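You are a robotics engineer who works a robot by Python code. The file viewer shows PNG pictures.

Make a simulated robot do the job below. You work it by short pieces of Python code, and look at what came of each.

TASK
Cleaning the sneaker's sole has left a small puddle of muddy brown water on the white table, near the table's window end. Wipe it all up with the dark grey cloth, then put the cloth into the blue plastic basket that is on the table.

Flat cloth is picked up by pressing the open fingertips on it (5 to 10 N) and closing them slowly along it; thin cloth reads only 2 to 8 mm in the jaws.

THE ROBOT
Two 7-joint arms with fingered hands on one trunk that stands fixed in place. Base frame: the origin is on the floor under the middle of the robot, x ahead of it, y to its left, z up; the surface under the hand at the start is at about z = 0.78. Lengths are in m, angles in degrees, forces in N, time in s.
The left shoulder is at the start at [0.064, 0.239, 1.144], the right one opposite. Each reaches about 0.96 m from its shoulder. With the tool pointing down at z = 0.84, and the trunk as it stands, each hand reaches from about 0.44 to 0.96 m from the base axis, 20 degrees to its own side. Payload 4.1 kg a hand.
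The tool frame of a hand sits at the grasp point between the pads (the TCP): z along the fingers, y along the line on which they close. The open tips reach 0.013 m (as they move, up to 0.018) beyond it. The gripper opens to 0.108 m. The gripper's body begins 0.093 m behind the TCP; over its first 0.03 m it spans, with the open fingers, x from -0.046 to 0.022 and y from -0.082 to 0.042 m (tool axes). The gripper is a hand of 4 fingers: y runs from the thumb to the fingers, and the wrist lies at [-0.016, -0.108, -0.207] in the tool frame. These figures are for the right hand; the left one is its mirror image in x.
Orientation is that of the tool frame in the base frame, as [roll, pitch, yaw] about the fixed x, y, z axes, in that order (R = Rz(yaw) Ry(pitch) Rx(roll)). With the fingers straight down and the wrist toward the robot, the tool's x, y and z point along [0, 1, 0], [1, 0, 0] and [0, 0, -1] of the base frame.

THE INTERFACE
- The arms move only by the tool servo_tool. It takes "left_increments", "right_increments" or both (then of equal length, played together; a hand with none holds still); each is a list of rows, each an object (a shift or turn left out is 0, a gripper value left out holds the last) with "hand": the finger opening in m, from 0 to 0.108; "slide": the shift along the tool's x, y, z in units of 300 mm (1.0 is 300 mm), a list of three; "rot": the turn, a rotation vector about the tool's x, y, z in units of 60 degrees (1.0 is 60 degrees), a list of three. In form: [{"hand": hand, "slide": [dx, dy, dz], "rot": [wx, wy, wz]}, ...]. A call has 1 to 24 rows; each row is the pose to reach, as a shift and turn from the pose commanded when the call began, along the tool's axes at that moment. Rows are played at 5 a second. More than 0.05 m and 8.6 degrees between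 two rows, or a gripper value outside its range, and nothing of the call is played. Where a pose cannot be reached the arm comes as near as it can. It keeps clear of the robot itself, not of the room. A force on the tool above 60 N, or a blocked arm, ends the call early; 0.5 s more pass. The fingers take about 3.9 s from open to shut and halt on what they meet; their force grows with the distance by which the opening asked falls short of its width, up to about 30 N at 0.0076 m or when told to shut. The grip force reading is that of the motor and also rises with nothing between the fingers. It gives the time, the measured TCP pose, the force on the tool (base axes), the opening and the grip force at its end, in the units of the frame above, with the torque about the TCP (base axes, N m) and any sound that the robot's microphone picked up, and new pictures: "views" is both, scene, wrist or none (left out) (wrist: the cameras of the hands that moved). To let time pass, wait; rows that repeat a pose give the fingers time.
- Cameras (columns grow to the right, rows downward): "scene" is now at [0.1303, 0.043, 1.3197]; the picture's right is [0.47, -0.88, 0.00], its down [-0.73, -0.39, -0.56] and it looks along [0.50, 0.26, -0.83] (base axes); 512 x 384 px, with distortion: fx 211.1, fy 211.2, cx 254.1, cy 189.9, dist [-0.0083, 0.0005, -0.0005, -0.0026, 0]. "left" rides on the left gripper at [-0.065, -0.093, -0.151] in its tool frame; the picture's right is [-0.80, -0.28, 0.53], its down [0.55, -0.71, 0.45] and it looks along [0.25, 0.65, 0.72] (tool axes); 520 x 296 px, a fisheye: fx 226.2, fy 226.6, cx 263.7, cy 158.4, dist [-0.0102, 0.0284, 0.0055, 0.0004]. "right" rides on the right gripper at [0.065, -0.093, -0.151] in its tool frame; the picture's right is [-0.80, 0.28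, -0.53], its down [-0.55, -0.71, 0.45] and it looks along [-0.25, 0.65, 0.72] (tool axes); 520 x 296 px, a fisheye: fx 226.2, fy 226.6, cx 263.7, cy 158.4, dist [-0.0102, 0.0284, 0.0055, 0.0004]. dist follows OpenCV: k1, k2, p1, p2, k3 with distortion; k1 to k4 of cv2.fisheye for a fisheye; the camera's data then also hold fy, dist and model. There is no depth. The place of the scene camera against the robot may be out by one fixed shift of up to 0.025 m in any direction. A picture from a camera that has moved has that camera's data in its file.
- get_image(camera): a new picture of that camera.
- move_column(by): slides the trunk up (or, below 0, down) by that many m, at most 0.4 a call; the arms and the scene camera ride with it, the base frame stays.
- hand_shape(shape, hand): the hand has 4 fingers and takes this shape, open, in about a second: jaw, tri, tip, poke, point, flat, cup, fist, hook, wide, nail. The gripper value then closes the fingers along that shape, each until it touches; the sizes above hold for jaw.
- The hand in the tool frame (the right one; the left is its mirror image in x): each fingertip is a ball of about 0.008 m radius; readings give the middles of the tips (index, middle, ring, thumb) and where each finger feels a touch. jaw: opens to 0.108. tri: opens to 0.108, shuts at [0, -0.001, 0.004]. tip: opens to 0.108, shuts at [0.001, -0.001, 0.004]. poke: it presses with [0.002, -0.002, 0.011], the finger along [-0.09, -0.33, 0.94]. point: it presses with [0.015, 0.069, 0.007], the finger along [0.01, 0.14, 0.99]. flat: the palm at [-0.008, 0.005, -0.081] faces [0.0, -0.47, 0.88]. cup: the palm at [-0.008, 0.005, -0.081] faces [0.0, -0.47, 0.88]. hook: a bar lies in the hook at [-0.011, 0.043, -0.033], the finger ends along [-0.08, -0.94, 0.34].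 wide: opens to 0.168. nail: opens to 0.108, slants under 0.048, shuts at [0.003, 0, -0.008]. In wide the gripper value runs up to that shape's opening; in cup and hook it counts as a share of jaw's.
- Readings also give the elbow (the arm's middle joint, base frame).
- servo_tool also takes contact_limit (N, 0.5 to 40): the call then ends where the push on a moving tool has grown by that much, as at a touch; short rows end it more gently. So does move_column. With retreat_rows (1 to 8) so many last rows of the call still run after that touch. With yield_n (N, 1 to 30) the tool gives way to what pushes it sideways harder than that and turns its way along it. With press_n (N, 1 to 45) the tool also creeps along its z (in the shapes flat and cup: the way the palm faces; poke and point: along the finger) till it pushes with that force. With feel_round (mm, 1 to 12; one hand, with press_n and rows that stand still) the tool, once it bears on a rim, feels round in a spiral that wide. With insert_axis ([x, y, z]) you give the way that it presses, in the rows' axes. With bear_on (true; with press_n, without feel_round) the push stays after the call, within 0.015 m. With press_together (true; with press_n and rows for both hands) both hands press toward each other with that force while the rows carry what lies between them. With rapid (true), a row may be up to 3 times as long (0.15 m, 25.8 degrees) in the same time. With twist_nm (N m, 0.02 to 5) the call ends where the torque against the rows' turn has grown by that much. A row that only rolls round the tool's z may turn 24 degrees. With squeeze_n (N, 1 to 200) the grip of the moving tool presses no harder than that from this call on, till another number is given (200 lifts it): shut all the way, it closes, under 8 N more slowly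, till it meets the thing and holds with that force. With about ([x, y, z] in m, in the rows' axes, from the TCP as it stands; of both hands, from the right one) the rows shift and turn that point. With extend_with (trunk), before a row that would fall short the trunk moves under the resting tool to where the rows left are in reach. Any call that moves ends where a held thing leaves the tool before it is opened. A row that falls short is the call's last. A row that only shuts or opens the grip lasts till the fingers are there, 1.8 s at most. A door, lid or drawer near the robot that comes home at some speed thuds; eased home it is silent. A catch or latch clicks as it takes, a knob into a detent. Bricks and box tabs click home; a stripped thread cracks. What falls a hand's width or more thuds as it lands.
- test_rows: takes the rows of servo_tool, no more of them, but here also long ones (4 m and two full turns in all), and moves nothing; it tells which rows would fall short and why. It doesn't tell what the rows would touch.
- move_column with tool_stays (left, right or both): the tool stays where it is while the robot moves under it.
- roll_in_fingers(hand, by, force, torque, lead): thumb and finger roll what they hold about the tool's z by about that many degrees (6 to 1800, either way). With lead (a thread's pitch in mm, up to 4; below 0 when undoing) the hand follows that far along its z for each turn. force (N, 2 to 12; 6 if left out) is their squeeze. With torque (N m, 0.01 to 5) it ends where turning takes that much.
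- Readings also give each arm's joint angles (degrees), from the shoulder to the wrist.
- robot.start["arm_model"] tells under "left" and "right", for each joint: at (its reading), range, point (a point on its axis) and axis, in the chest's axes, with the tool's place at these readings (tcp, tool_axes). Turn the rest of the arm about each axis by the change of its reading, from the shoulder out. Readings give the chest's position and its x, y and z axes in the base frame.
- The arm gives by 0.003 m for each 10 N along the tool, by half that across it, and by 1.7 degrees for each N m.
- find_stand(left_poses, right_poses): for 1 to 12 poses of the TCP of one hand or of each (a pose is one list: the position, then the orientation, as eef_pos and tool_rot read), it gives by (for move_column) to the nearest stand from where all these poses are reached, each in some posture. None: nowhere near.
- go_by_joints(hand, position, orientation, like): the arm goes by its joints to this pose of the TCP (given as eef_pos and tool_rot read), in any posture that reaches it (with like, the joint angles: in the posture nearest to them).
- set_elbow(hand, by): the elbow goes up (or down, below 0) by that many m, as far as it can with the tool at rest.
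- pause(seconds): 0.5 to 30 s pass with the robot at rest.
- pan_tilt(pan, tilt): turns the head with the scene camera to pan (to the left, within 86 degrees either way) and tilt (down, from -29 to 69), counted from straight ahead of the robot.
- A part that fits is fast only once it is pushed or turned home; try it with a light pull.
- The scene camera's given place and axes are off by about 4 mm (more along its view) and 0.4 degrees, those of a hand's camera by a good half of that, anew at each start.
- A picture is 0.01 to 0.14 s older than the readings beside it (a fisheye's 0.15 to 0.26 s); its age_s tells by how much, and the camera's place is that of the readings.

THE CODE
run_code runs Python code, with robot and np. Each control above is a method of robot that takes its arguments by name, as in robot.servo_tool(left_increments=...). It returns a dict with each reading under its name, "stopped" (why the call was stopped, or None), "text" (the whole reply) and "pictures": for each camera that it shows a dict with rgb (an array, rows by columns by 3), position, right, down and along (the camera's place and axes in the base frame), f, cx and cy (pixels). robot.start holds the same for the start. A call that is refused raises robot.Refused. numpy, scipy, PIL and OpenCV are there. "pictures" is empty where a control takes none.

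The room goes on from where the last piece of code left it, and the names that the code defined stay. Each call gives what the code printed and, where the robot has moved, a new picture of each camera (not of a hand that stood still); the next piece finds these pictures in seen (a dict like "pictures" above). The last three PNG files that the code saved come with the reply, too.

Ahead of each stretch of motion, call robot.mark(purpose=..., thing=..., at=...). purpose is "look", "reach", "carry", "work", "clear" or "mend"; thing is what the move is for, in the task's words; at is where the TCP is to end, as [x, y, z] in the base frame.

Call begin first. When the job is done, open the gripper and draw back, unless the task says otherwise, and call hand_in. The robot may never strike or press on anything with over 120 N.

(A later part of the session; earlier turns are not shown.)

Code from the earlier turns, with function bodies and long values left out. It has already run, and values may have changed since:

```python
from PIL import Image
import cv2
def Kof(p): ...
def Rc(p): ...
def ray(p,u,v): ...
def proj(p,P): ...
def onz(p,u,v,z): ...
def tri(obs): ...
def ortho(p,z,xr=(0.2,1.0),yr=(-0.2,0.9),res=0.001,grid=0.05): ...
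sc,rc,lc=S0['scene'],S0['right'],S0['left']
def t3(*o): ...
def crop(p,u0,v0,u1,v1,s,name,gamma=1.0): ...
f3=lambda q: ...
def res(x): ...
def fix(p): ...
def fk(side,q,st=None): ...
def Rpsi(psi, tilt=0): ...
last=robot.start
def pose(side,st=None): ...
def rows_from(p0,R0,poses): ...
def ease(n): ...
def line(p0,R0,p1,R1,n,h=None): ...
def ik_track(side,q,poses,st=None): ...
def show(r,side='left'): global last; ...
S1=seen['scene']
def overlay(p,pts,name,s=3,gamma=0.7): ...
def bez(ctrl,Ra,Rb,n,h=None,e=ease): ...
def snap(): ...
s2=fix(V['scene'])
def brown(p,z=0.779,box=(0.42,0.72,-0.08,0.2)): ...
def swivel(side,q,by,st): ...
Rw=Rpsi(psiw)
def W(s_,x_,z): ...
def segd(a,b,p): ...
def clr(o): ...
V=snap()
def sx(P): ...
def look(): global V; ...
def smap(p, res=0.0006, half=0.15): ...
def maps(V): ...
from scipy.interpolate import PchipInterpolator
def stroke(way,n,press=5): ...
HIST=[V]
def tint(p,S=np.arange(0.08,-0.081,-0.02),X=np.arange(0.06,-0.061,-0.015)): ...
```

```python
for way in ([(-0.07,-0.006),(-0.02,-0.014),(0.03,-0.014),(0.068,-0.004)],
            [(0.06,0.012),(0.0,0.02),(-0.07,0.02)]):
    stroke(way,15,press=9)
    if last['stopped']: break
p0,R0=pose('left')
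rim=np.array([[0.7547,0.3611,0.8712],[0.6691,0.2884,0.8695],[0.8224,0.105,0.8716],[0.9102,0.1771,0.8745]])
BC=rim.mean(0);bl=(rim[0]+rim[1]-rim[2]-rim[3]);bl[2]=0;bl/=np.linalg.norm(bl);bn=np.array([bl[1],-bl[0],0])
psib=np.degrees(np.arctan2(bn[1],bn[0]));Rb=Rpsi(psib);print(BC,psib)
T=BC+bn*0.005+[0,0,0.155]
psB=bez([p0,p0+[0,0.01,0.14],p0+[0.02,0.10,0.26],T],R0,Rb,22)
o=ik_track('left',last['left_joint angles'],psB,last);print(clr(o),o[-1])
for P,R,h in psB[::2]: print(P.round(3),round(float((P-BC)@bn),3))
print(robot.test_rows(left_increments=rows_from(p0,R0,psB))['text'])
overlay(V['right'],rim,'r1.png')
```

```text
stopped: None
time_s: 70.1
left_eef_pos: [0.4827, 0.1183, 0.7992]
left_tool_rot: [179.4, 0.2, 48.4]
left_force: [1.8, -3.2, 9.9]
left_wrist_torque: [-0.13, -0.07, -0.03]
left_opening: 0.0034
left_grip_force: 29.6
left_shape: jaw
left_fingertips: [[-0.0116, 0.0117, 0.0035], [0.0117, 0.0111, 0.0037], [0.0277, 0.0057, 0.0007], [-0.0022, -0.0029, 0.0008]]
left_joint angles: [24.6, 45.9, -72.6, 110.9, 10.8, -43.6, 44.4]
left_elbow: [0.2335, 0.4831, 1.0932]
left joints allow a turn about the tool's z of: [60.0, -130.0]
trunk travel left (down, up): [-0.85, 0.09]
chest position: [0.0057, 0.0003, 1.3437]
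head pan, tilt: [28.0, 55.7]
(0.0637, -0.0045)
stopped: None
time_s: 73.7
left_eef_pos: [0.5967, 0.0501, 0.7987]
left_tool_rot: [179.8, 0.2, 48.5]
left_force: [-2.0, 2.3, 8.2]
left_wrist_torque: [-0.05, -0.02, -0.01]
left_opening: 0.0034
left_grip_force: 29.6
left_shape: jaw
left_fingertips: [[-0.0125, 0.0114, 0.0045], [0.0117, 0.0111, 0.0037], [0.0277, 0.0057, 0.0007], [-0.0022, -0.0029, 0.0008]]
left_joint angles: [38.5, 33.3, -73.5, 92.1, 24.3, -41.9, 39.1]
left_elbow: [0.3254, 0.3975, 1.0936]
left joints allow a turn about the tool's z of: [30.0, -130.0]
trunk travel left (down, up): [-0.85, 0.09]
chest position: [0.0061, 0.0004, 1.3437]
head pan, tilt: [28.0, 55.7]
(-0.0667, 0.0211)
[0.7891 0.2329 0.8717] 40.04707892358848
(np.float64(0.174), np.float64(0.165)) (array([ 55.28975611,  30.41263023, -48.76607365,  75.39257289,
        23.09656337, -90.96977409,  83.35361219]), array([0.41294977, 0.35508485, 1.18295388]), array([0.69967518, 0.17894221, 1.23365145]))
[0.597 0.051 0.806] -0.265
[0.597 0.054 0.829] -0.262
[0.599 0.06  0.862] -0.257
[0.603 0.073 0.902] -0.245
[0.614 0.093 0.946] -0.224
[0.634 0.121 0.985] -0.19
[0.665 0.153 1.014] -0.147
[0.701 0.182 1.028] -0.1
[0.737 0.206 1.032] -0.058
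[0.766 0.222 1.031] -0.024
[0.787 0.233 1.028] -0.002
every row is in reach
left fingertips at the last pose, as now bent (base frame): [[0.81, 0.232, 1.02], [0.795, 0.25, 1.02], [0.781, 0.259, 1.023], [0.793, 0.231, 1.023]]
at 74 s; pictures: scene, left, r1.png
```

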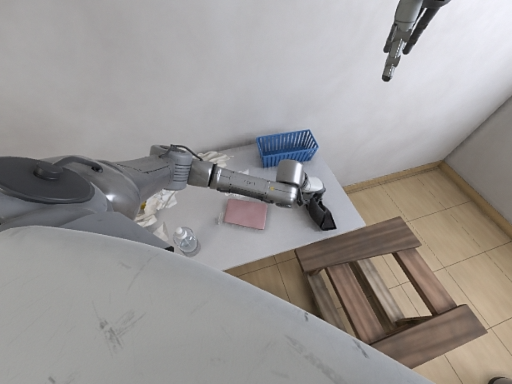

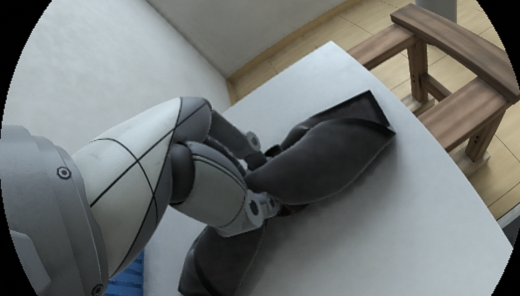

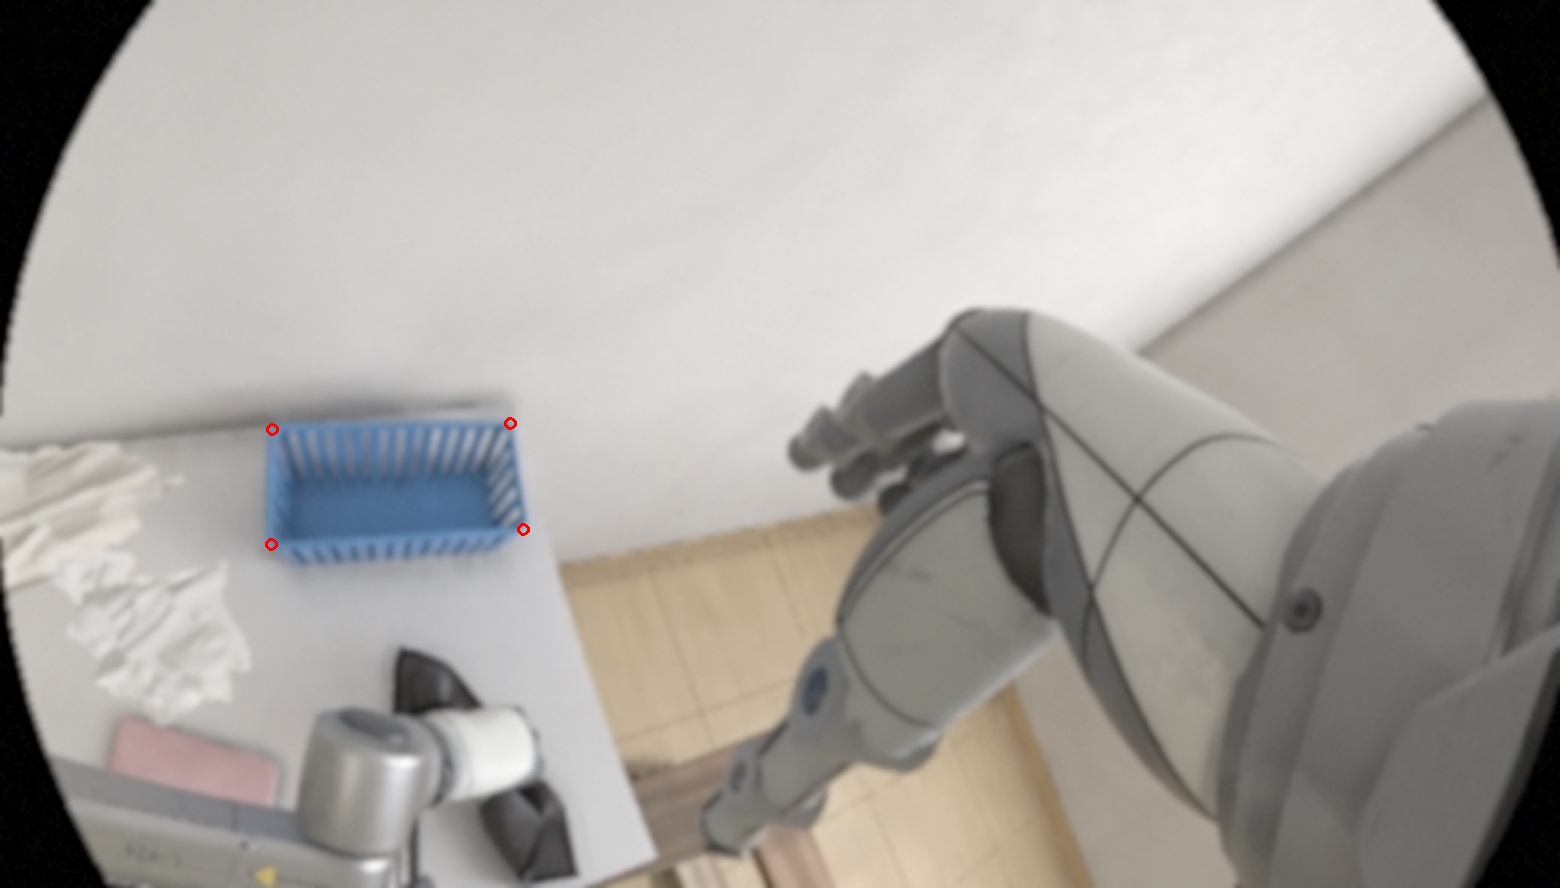

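```python
robot.mark(purpose='carry',thing='dark grey cloth into the blue plastic basket',at=(BC+[0,0,-0.03]).tolist())
show(robot.servo_tool(left_increments=rows_from(p0,R0,psB)))
V=snap();HIST.append(V)
overlay(V['left'],rim,'l1.png');maps(V)
crop(V['scene'],210,70,380,250,5,'c1.png',0.8);crop(V['right'],40,60,210,240,5,'c2.png',0.8)
Image.fromarray(np.hstack([np.array(Image.open('c1.png')),np.array(Image.open('c2.png'))])).save('c3.png');overlay(V['left'],rim,'l1.png');maps(V)
print(tint(fix(V['scene'])));print(tint(s2));print(tint(V['right']))
```

```text
stopped: None
time_s: 78.6
left_eef_pos: [0.794, 0.2338, 1.0232]
left_tool_rot: [-179.9, -0.2, 129.8]
left_force: [0.5, -0.7, -0.4]
left_wrist_torque: [-0.03, 0.04, -0.04]
left_opening: 0.0026
left_grip_force: 30.1
left_shape: jaw
left_fingertips: [[-0.0129, 0.0112, 0.0033], [0.0117, 0.0111, 0.0037], [0.0268, 0.0054, 0.0013], [-0.0022, -0.0029, 0.0008]]
left_joint angles: [54.9, 29.8, -48.0, 75.9, 22.0, -91.7, 82.9]
left_elbow: [0.4087, 0.3552, 1.1789]
left joints allow a turn about the tool's z of: [120.0, -60.0]
trunk travel left (down, up): [-0.85, 0.09]
chest position: [0.0071, 0.0011, 1.3443]
head pan, tilt: [28.0, 55.7]
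[[-31 -21 -20 -32 -37 -43 -46 -48 -51]
 [-39 -26 -27 -25 -34 -40 -42 -46 -50]
 [-26 -30 -27 -28 -34 -39 -40 -44 -49]
 [-26 -33 -25 -25 -33 -43 -40 -45 -51]
 [-28 -32 -30 -24 -34 -41 -46 -42 -49]
 [-28 -31 -29 -24 -30 -40 -45 -47 -50]
 [-30 -31 -29 -27 -31 -42 -46 -47 -53]
 [-28 -31 -35 -35 -35 -40 -47 -48 -52]
 [-32 -28 -32 -40 -40 -44 -47 -50 -51]]
[[ -33  -26  -29  -36  -42  -50  -51  -53  -54]
 [ -39  -35  -37  -27  -41  -47  -46  -50  -47]
 [ -33  -36  -34    7   16   55  -39  -50  -47]
 [ -29  -36  -13  744  936  953   56  -49  -47]
 [ -32  -31   22 1002 1023  990  130  -45  -48]
 [ -30  -29   14  944 1002  378  -18  -49  -55]
 [ -29  -27  -25  184  273  -15  -44  -50  -54]
 [ -31  -31  -31  -31  -32  -41  -47  -54  -53]
 [ -29  -37  -36  -33  -38  -40  -47  -52  -53]]
[[37 46 40 28 30 19 18 16 13]
 [31 39 34 41 30 22 19 18 13]
 [34 34 33 37 27 20 17 14 16]
 [35 34 34 36 28 24 18 17 15]
 [36 32 31 34 28 21 18 16 14]
 [34 35 31 32 29 21 19 18 13]
 [36 36 32 31 31 23 19 15 13]
 [33 32 33 29 29 21 21 15 12]
 [ 0  0 29 25 24 21 15 15  9]]
at 79 s; pictures: scene, left, c3.png, l1.png, m.png
```

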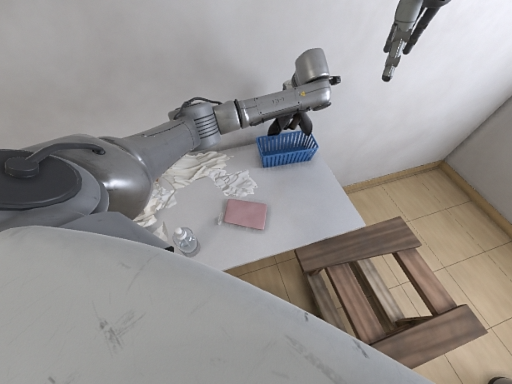

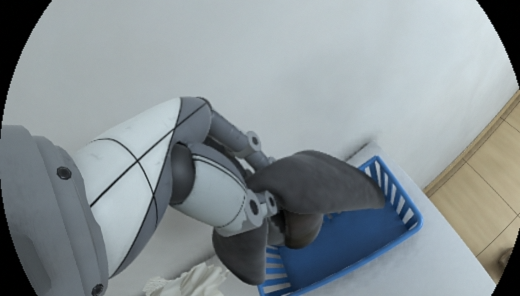

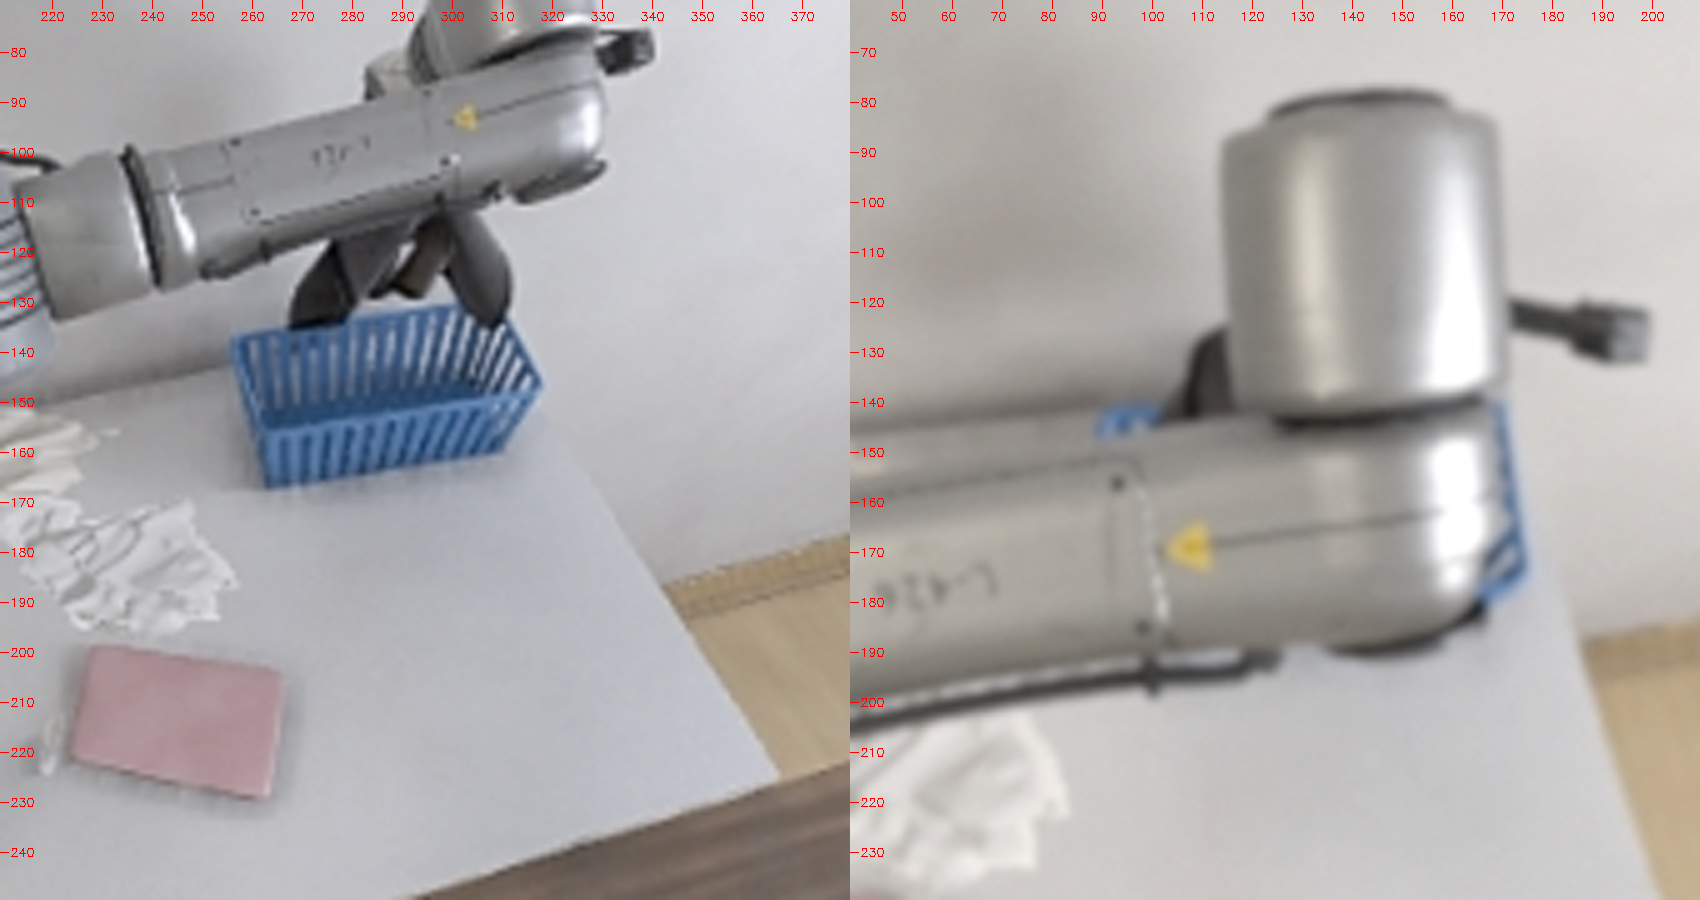

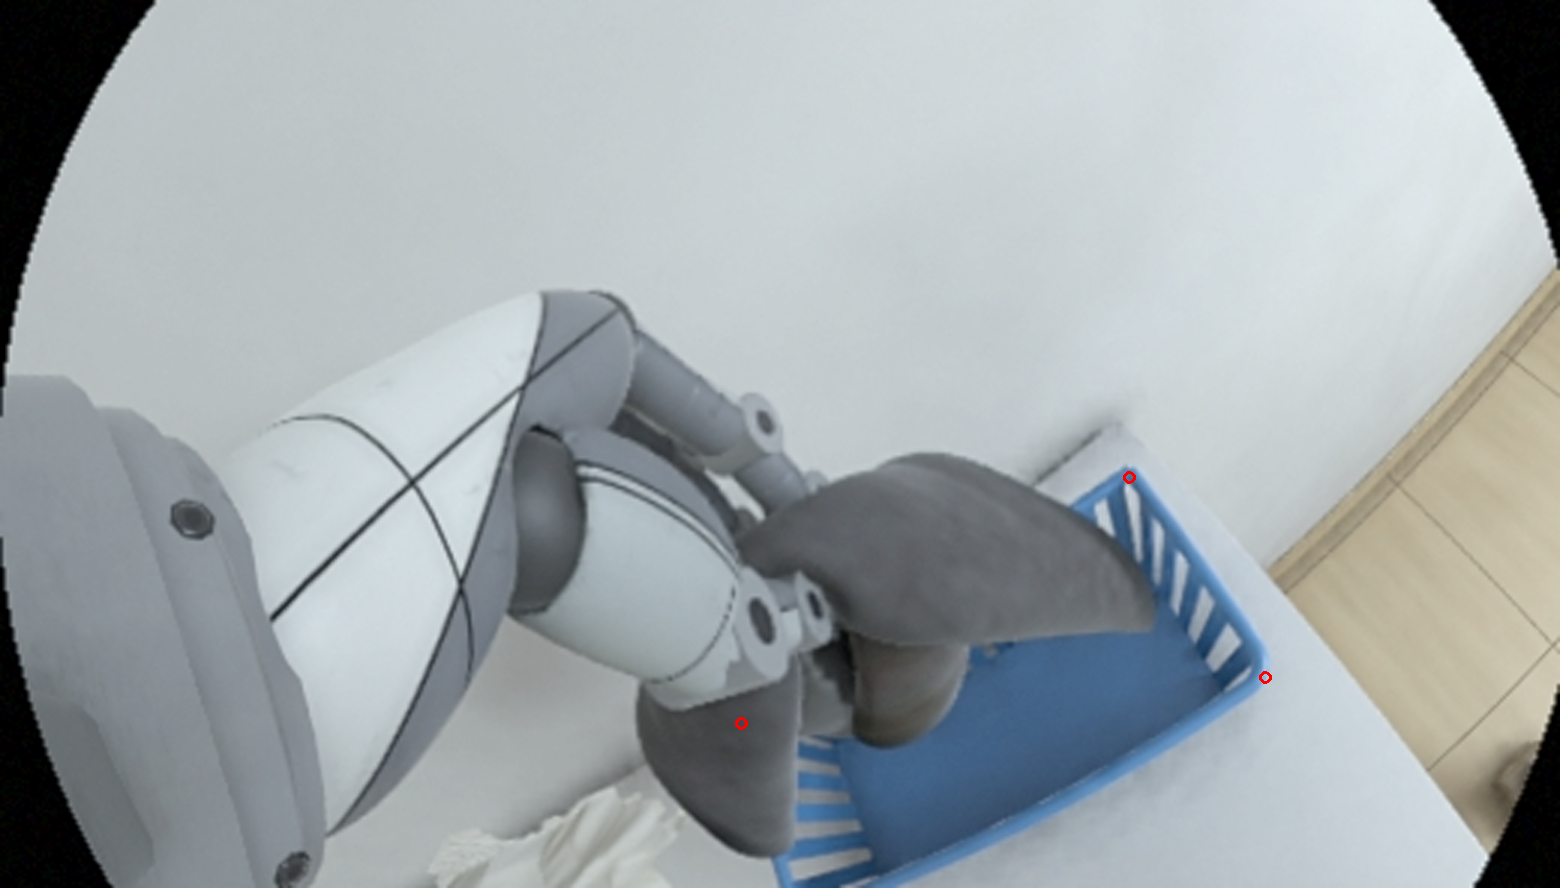

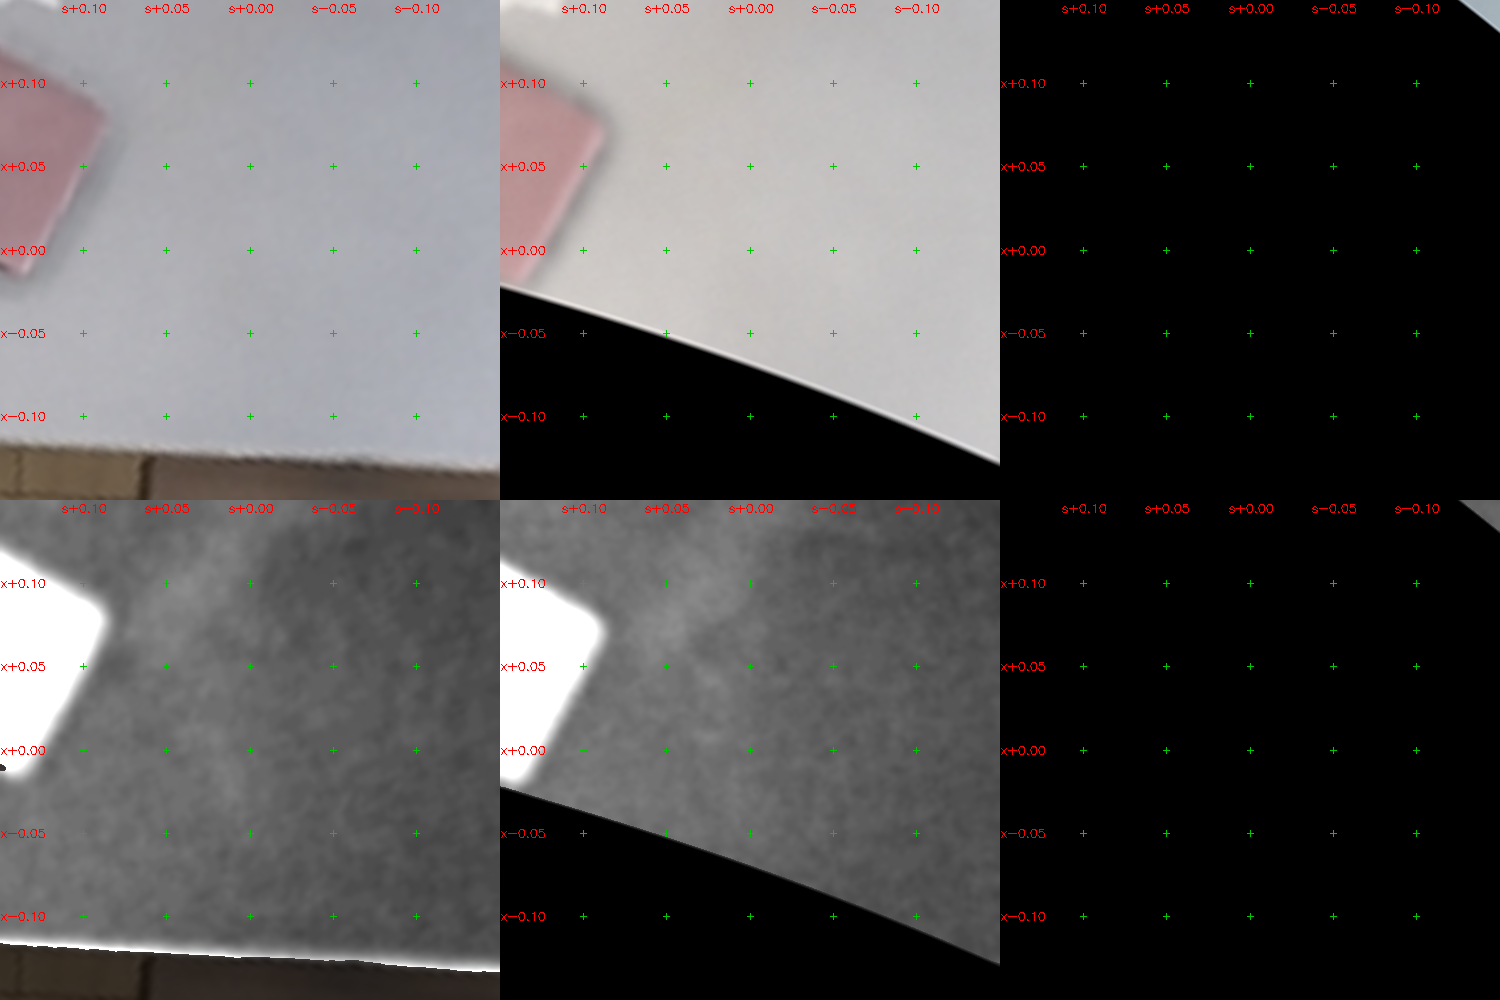

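```python
p0,R0=pose('left');s4=fix(V['scene']);l4=V['left']
def bco(X): d=X-BC;return np.array([d@bl,d@bn,X[2]]).round(3)
print('tcp',bco(p0))
for a,b in [((309,135),(384,209)),((268,135),(258,285)),((278,133),(258,285)),((292,129),(295,249)),((311,125),(312,151))]:
    X,e=tri([(s4,*a),(l4,*b)]);print(bco(X),e)
for a,b in [((585,423),(1265,668)),((566,299),(1128,470))]:
    X,e=t3((rc,*a),(l4,*b));print('rim',bco(X),e)
for uv in [(1100,775),(900,877),(1080,505)]: print('rim edge',bco(onz(l4,*f3(uv),0.872)))
print('table back',bco(onz(l4,*f3((1117,425)),0.78)),bco(onz(l4,*f3((640,765)),0.78)))
```

```text
tcp [-0.002  0.004  1.023]
[-0.086 -0.021  0.915] [0.0011, 0.0011]
[ 0.087 -0.03   0.945] [0.0107, 0.0107]
[ 0.06  -0.044  0.972] [0.0002, 0.0002]
[ 0.004 -0.03   0.974] [0.0044, 0.0044]
[-0.069  0.008  0.986] [0.0367, 0.0367]
rim [-0.122 -0.053  0.865] [0.0003, 0.0003]
rim [-0.125  0.066  0.863] [0.0005, 0.0005]
rim edge [-0.039 -0.054  0.872]
rim edge [ 0.062 -0.056  0.872]
rim edge [-0.093  0.061  0.872]
table back [-0.153  0.14   0.78 ] [0.28  0.108 0.78 ]
at 79 s; pictures: none, as the robot has not moved
```

```python
def B(l,n,z): return np.r_[(BC+bl*l+bn*n)[:2],z]
T=B(-0.002,0.003,0.835)
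ps=bez([p0,B(-0.002,0.02,0.96),B(-0.002,0.022,0.88),T],R0,Rb,13)
robot.mark(purpose='carry',thing='dark grey cloth into the blue plastic basket',at=T.tolist())
show(robot.servo_tool(left_increments=rows_from(p0,R0,ps)))
def lookb():
    global V
    V=snap()
    crop(V['scene'],230,90,350,200,8,'c1.png',0.8);crop(V['right'],70,100,190,210,8,'c2.png',0.8);overlay(V['left'],rim,'l1.png')
lookb()
```

```text
stopped: None
time_s: 83.1
left_eef_pos: [0.7931, 0.2333, 0.8357]
left_tool_rot: [179.8, 0.4, 130.1]
left_force: [0.2, -0.2, -0.6]
left_wrist_torque: [0.0, -0.01, -0.06]
left_opening: 0.0029
left_grip_force: 29.9
left_shape: jaw
left_fingertips: [[-0.0129, 0.0112, 0.0033], [0.0117, 0.0111, 0.0037], [0.0268, 0.0054, 0.0013], [-0.0022, -0.0029, 0.0008]]
left_joint angles: [48.9, 20.3, -56.9, 51.2, 15.5, -67.7, 89.7]
left_elbow: [0.3881, 0.3, 1.1203]
left joints allow a turn about the tool's z of: [70.0, -20.0]
trunk travel left (down, up): [-0.85, 0.09]
chest position: [0.0061, 0.0003, 1.3415]
head pan, tilt: [28.0, 55.7]
at 83 s; pictures: scene, left, c1.png, c2.png, l1.png
```

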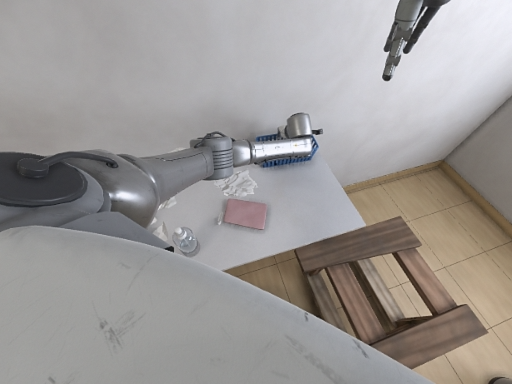

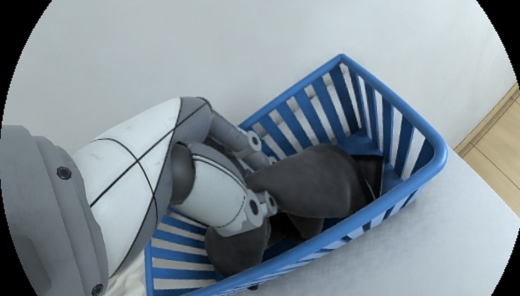

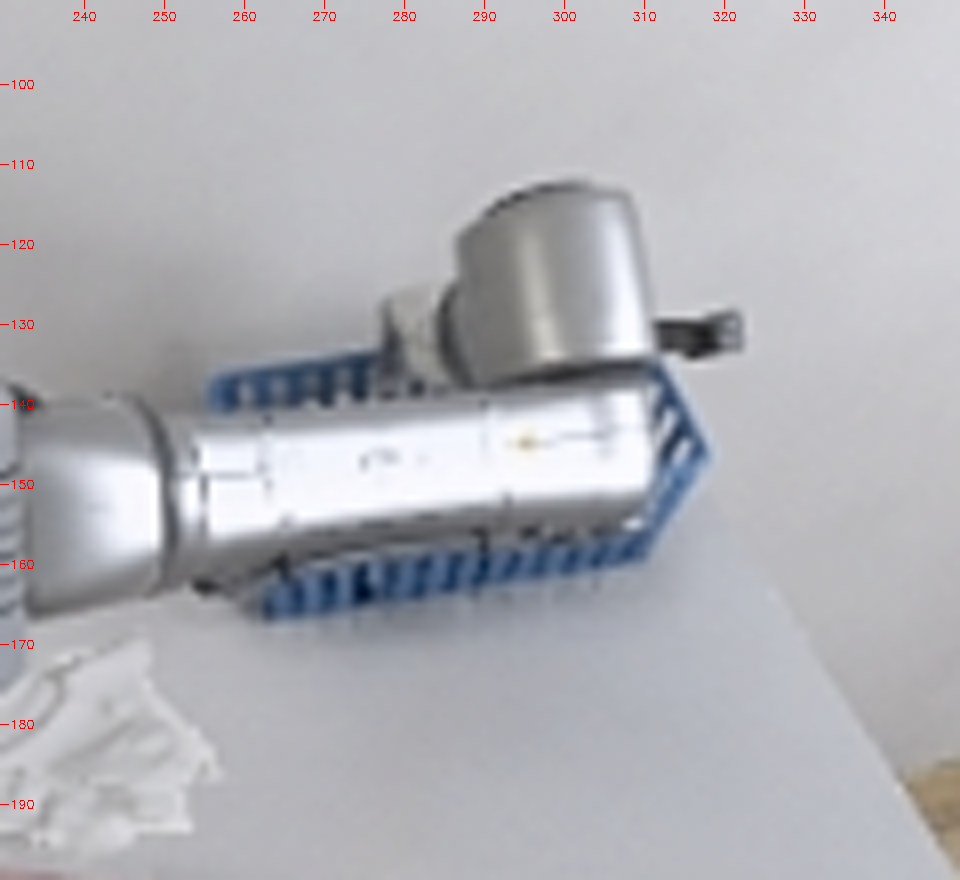

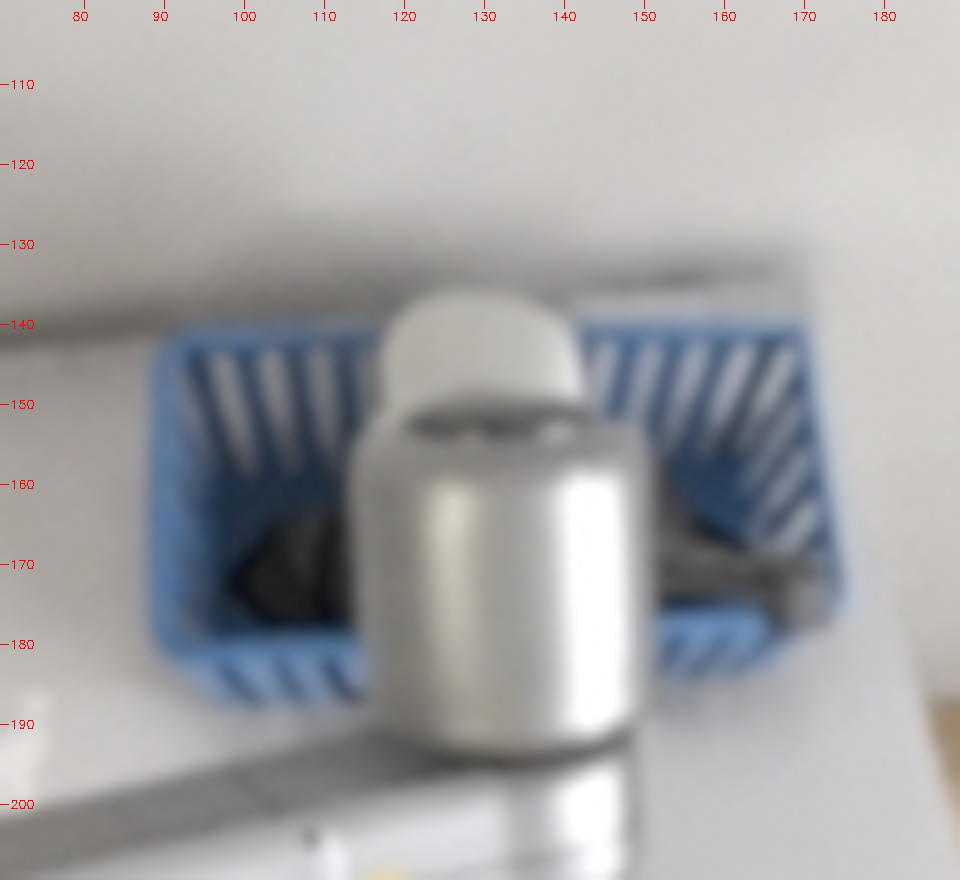

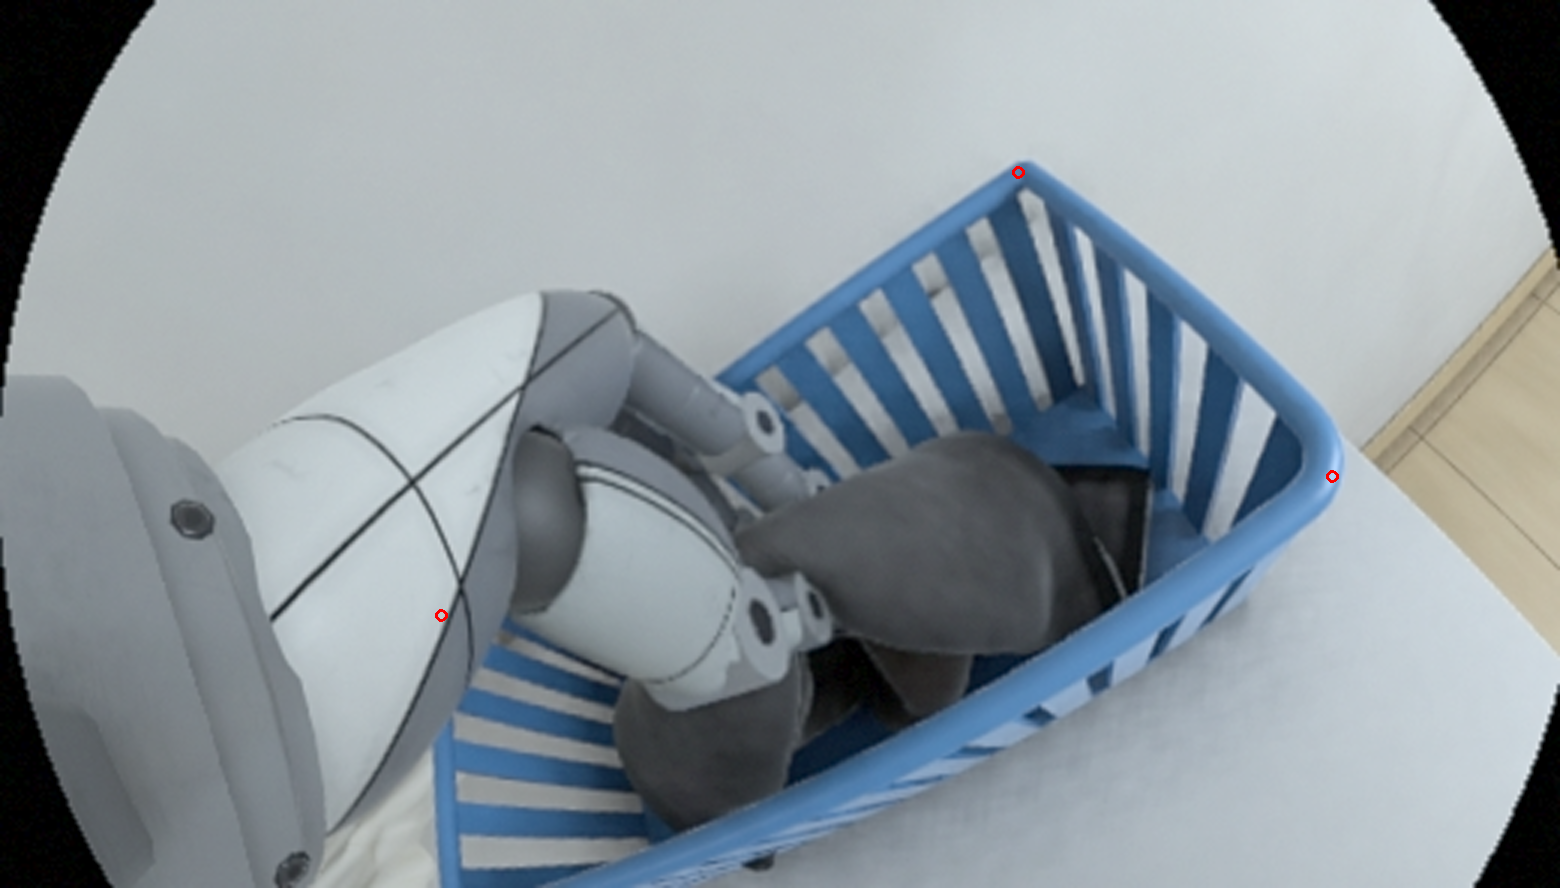

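```python
p0,R0=pose('left');T=B(0.0,-0.07,1.02)
robot.mark(purpose='clear',thing='dark grey cloth',at=T.tolist())
pa=B(-0.002,0.001,p0[2])
ps=[(pa,Rb,h) for h in (0.012,0.024,0.034)]
up=bez([pa,B(-0.002,0.0,0.93),B(-0.002,0.0,1.0),T],Rb,Rb,16)
ps+=[(P,R,float(np.interp(P[2],[0.835,0.86,0.89,0.93,1.0],[0.036,0.045,0.058,0.075,0.108]))) for P,R,_ in up]
show(robot.servo_tool(left_increments=rows_from(p0,R0,ps)))
lookb()
```

```text
stopped: None
time_s: 88.1
left_eef_pos: [0.7355, 0.1878, 1.0222]
left_tool_rot: [179.8, -0.1, 130.1]
left_force: [0.6, -0.1, 0.7]
left_wrist_torque: [-0.02, 0.01, -0.02]
left_opening: 0.1066
left_grip_force: 0.2
left_shape: jaw
left_fingertips: [[-0.0088, 0.0613, 0.0039], [0.0107, 0.063, 0.0042], [0.0293, 0.0616, 0.0011], [0.0069, -0.0611, 0.0021]]
left_joint angles: [50.7, 28.6, -48.7, 89.1, 18.8, -101.8, 89.0]
left_elbow: [0.3924, 0.3519, 1.1534]
left joints allow a turn about the tool's z of: [160.0, -30.0]
trunk travel left (down, up): [-0.85, 0.09]
chest position: [0.006, 0.0003, 1.3417]
head pan, tilt: [28.0, 55.7]
at 88 s; pictures: scene, left, c1.png, c2.png, l1.png
```

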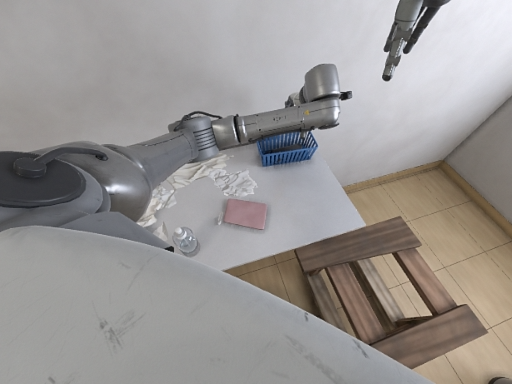

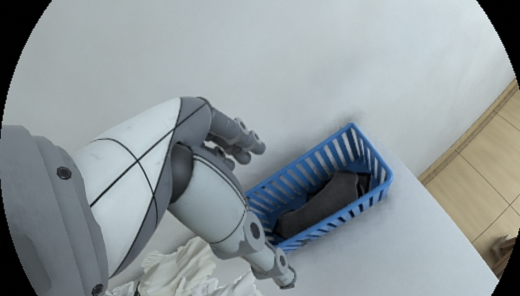

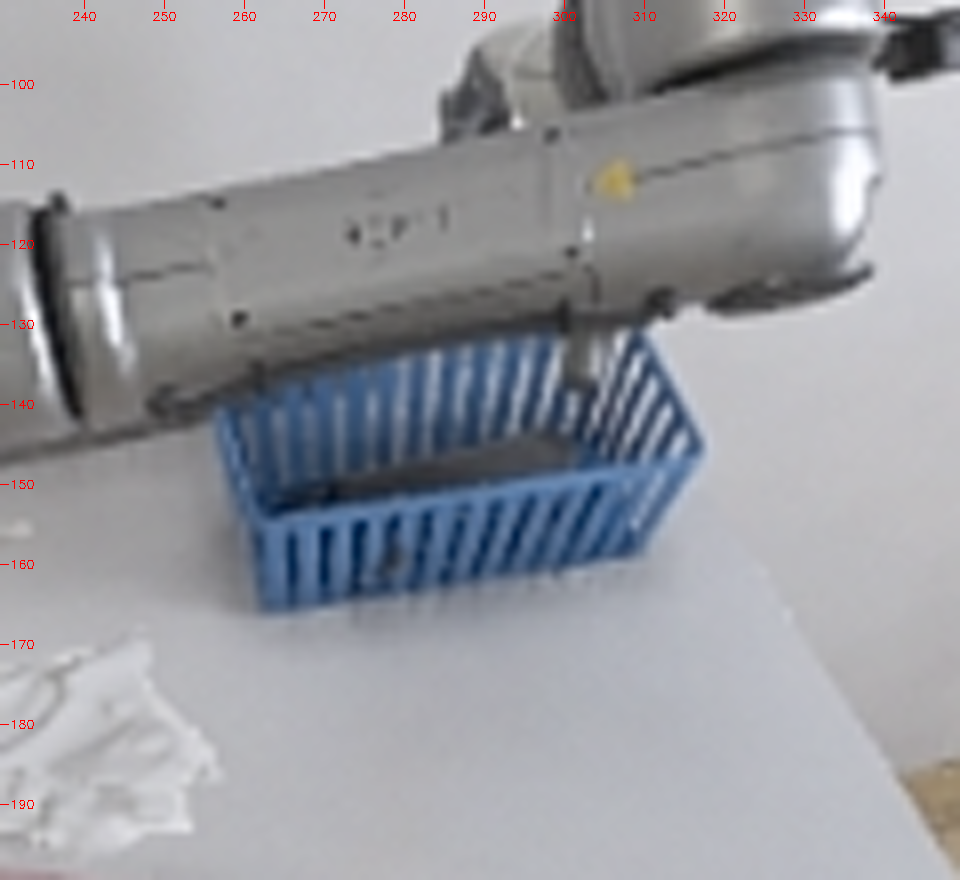

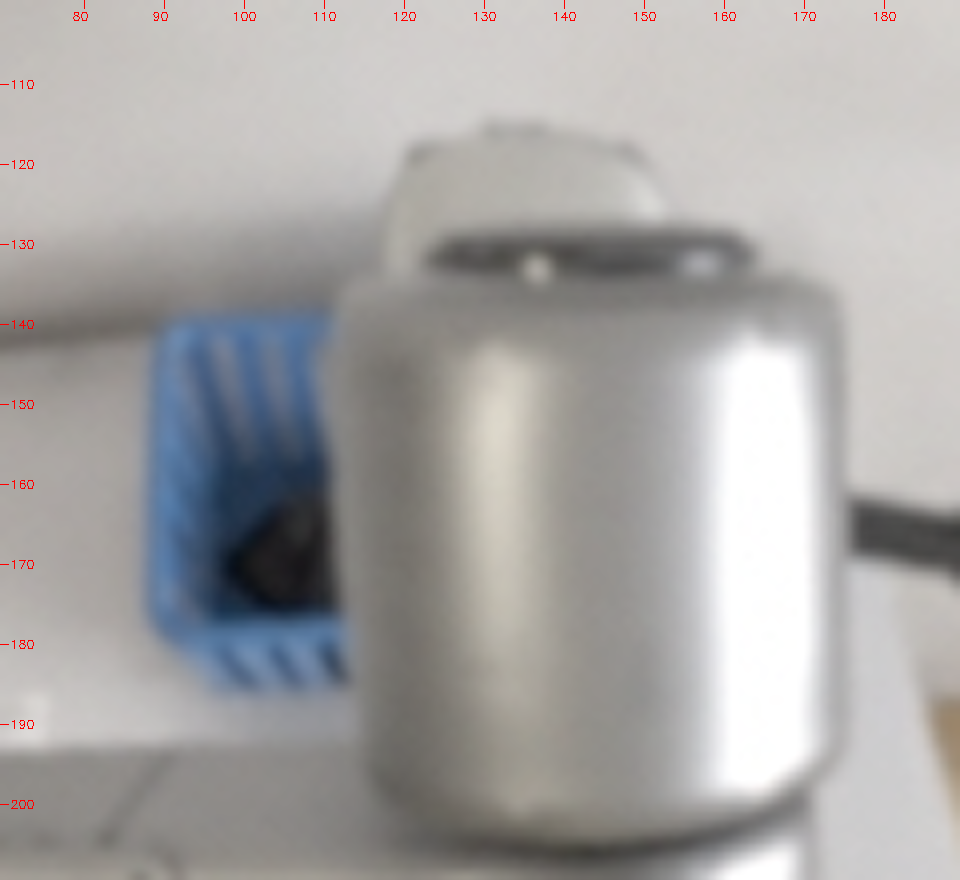

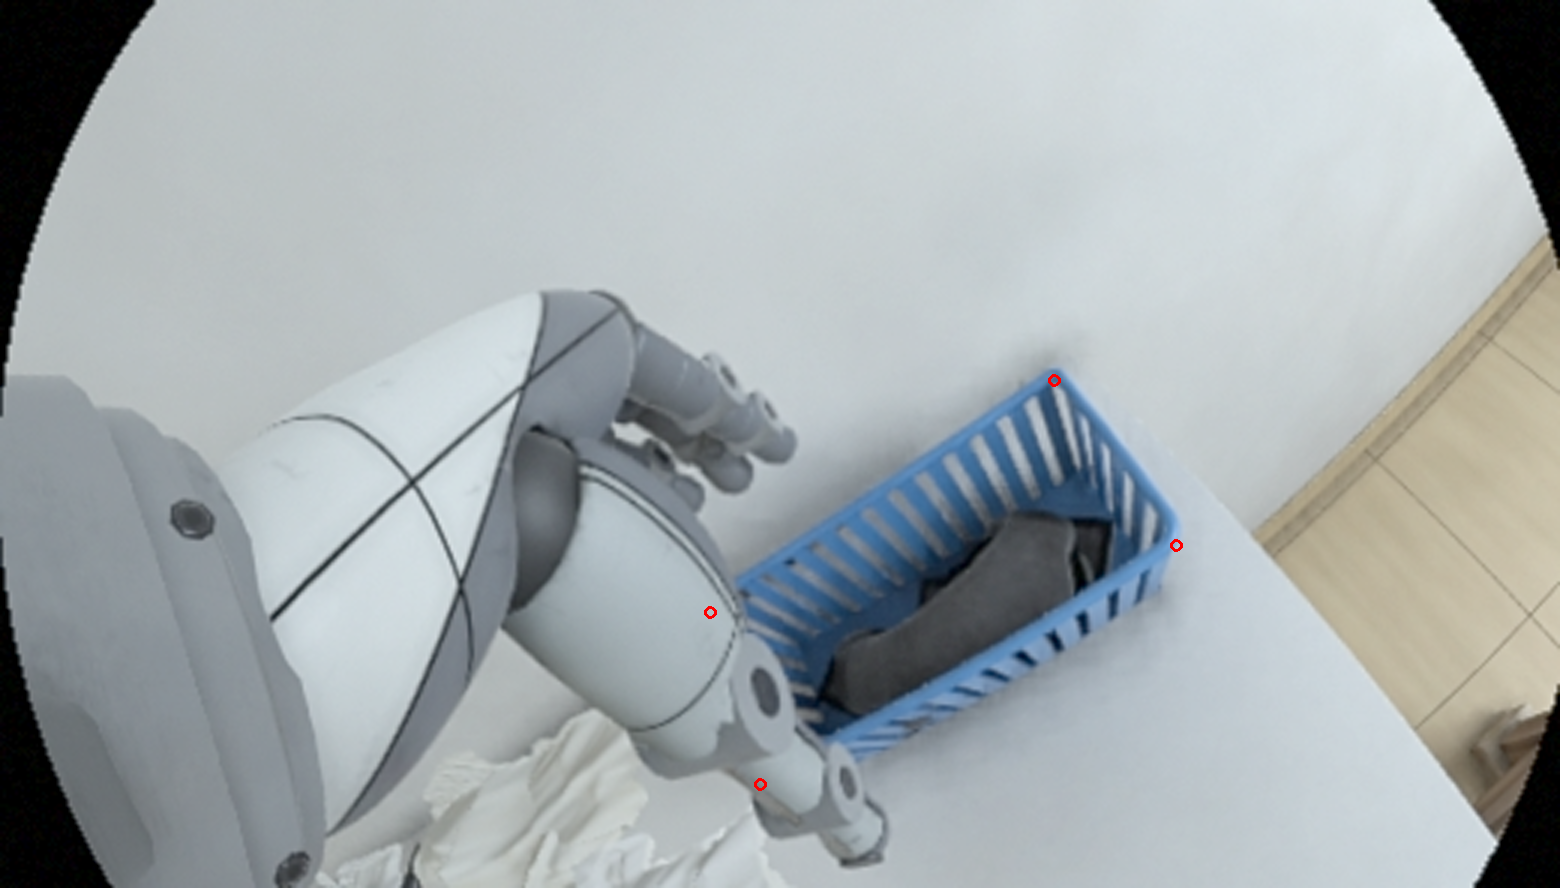

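```python
crop(S1,80,115,380,275,4,'a.png');crop(V['scene'],80,115,380,275,4,'b.png')
print(tint(fix(V['scene'])))
print('near rim now',bco(onz(V['left'],*f3((1000,658)),0.872)))
sa,sb=fix(S1),fix(V['scene'])
for p in (sa,sb):
    a=p['rgb'].astype(int);m=(a[...,0]-a[...,1]>22)&(a[...,2]>100);m[:190]=0;m[235:]=0;m[:,:218]=0;m[:,272:]=0
    P=np.array([onz(p,u,v,0.79)[:2] for v,u in zip(*np.nonzero(m))]);print('pink',cv2.minAreaRect((P*1000).astype(np.float32)))
maps(V)
```

```text
[[-25 -15 -24 -31 -37 -42 -50 -48 -48]
 [-36 -30 -27 -28 -35 -43 -48 -45 -49]
 [-28 -27 -27 -24 -35 -42 -44 -44 -47]
 [-30 -30 -30 -27 -35 -41 -49 -48 -47]
 [-31 -31 -33 -25 -35 -39 -44 -47 -51]
 [-33 -29 -33 -30 -32 -40 -45 -45 -52]
 [-29 -29 -29 -33 -31 -40 -45 -47 -53]
 [-33 -33 -33 -34 -35 -40 -41 -47 -55]
 [-31 -32 -34 -33 -41 -42 -46 -52 -54]]
near rim now [-0.023 -0.057  0.872]
pink ((444.93182373046875, 247.95065307617188), (102.72346496582031, 152.61383056640625), 20.153188705444336)
pink ((443.83544921875, 248.33642578125), (102.87755584716797, 153.29100036621094), 17.65443229675293)
at 88 s; pictures: a.png, b.png, m.png
```

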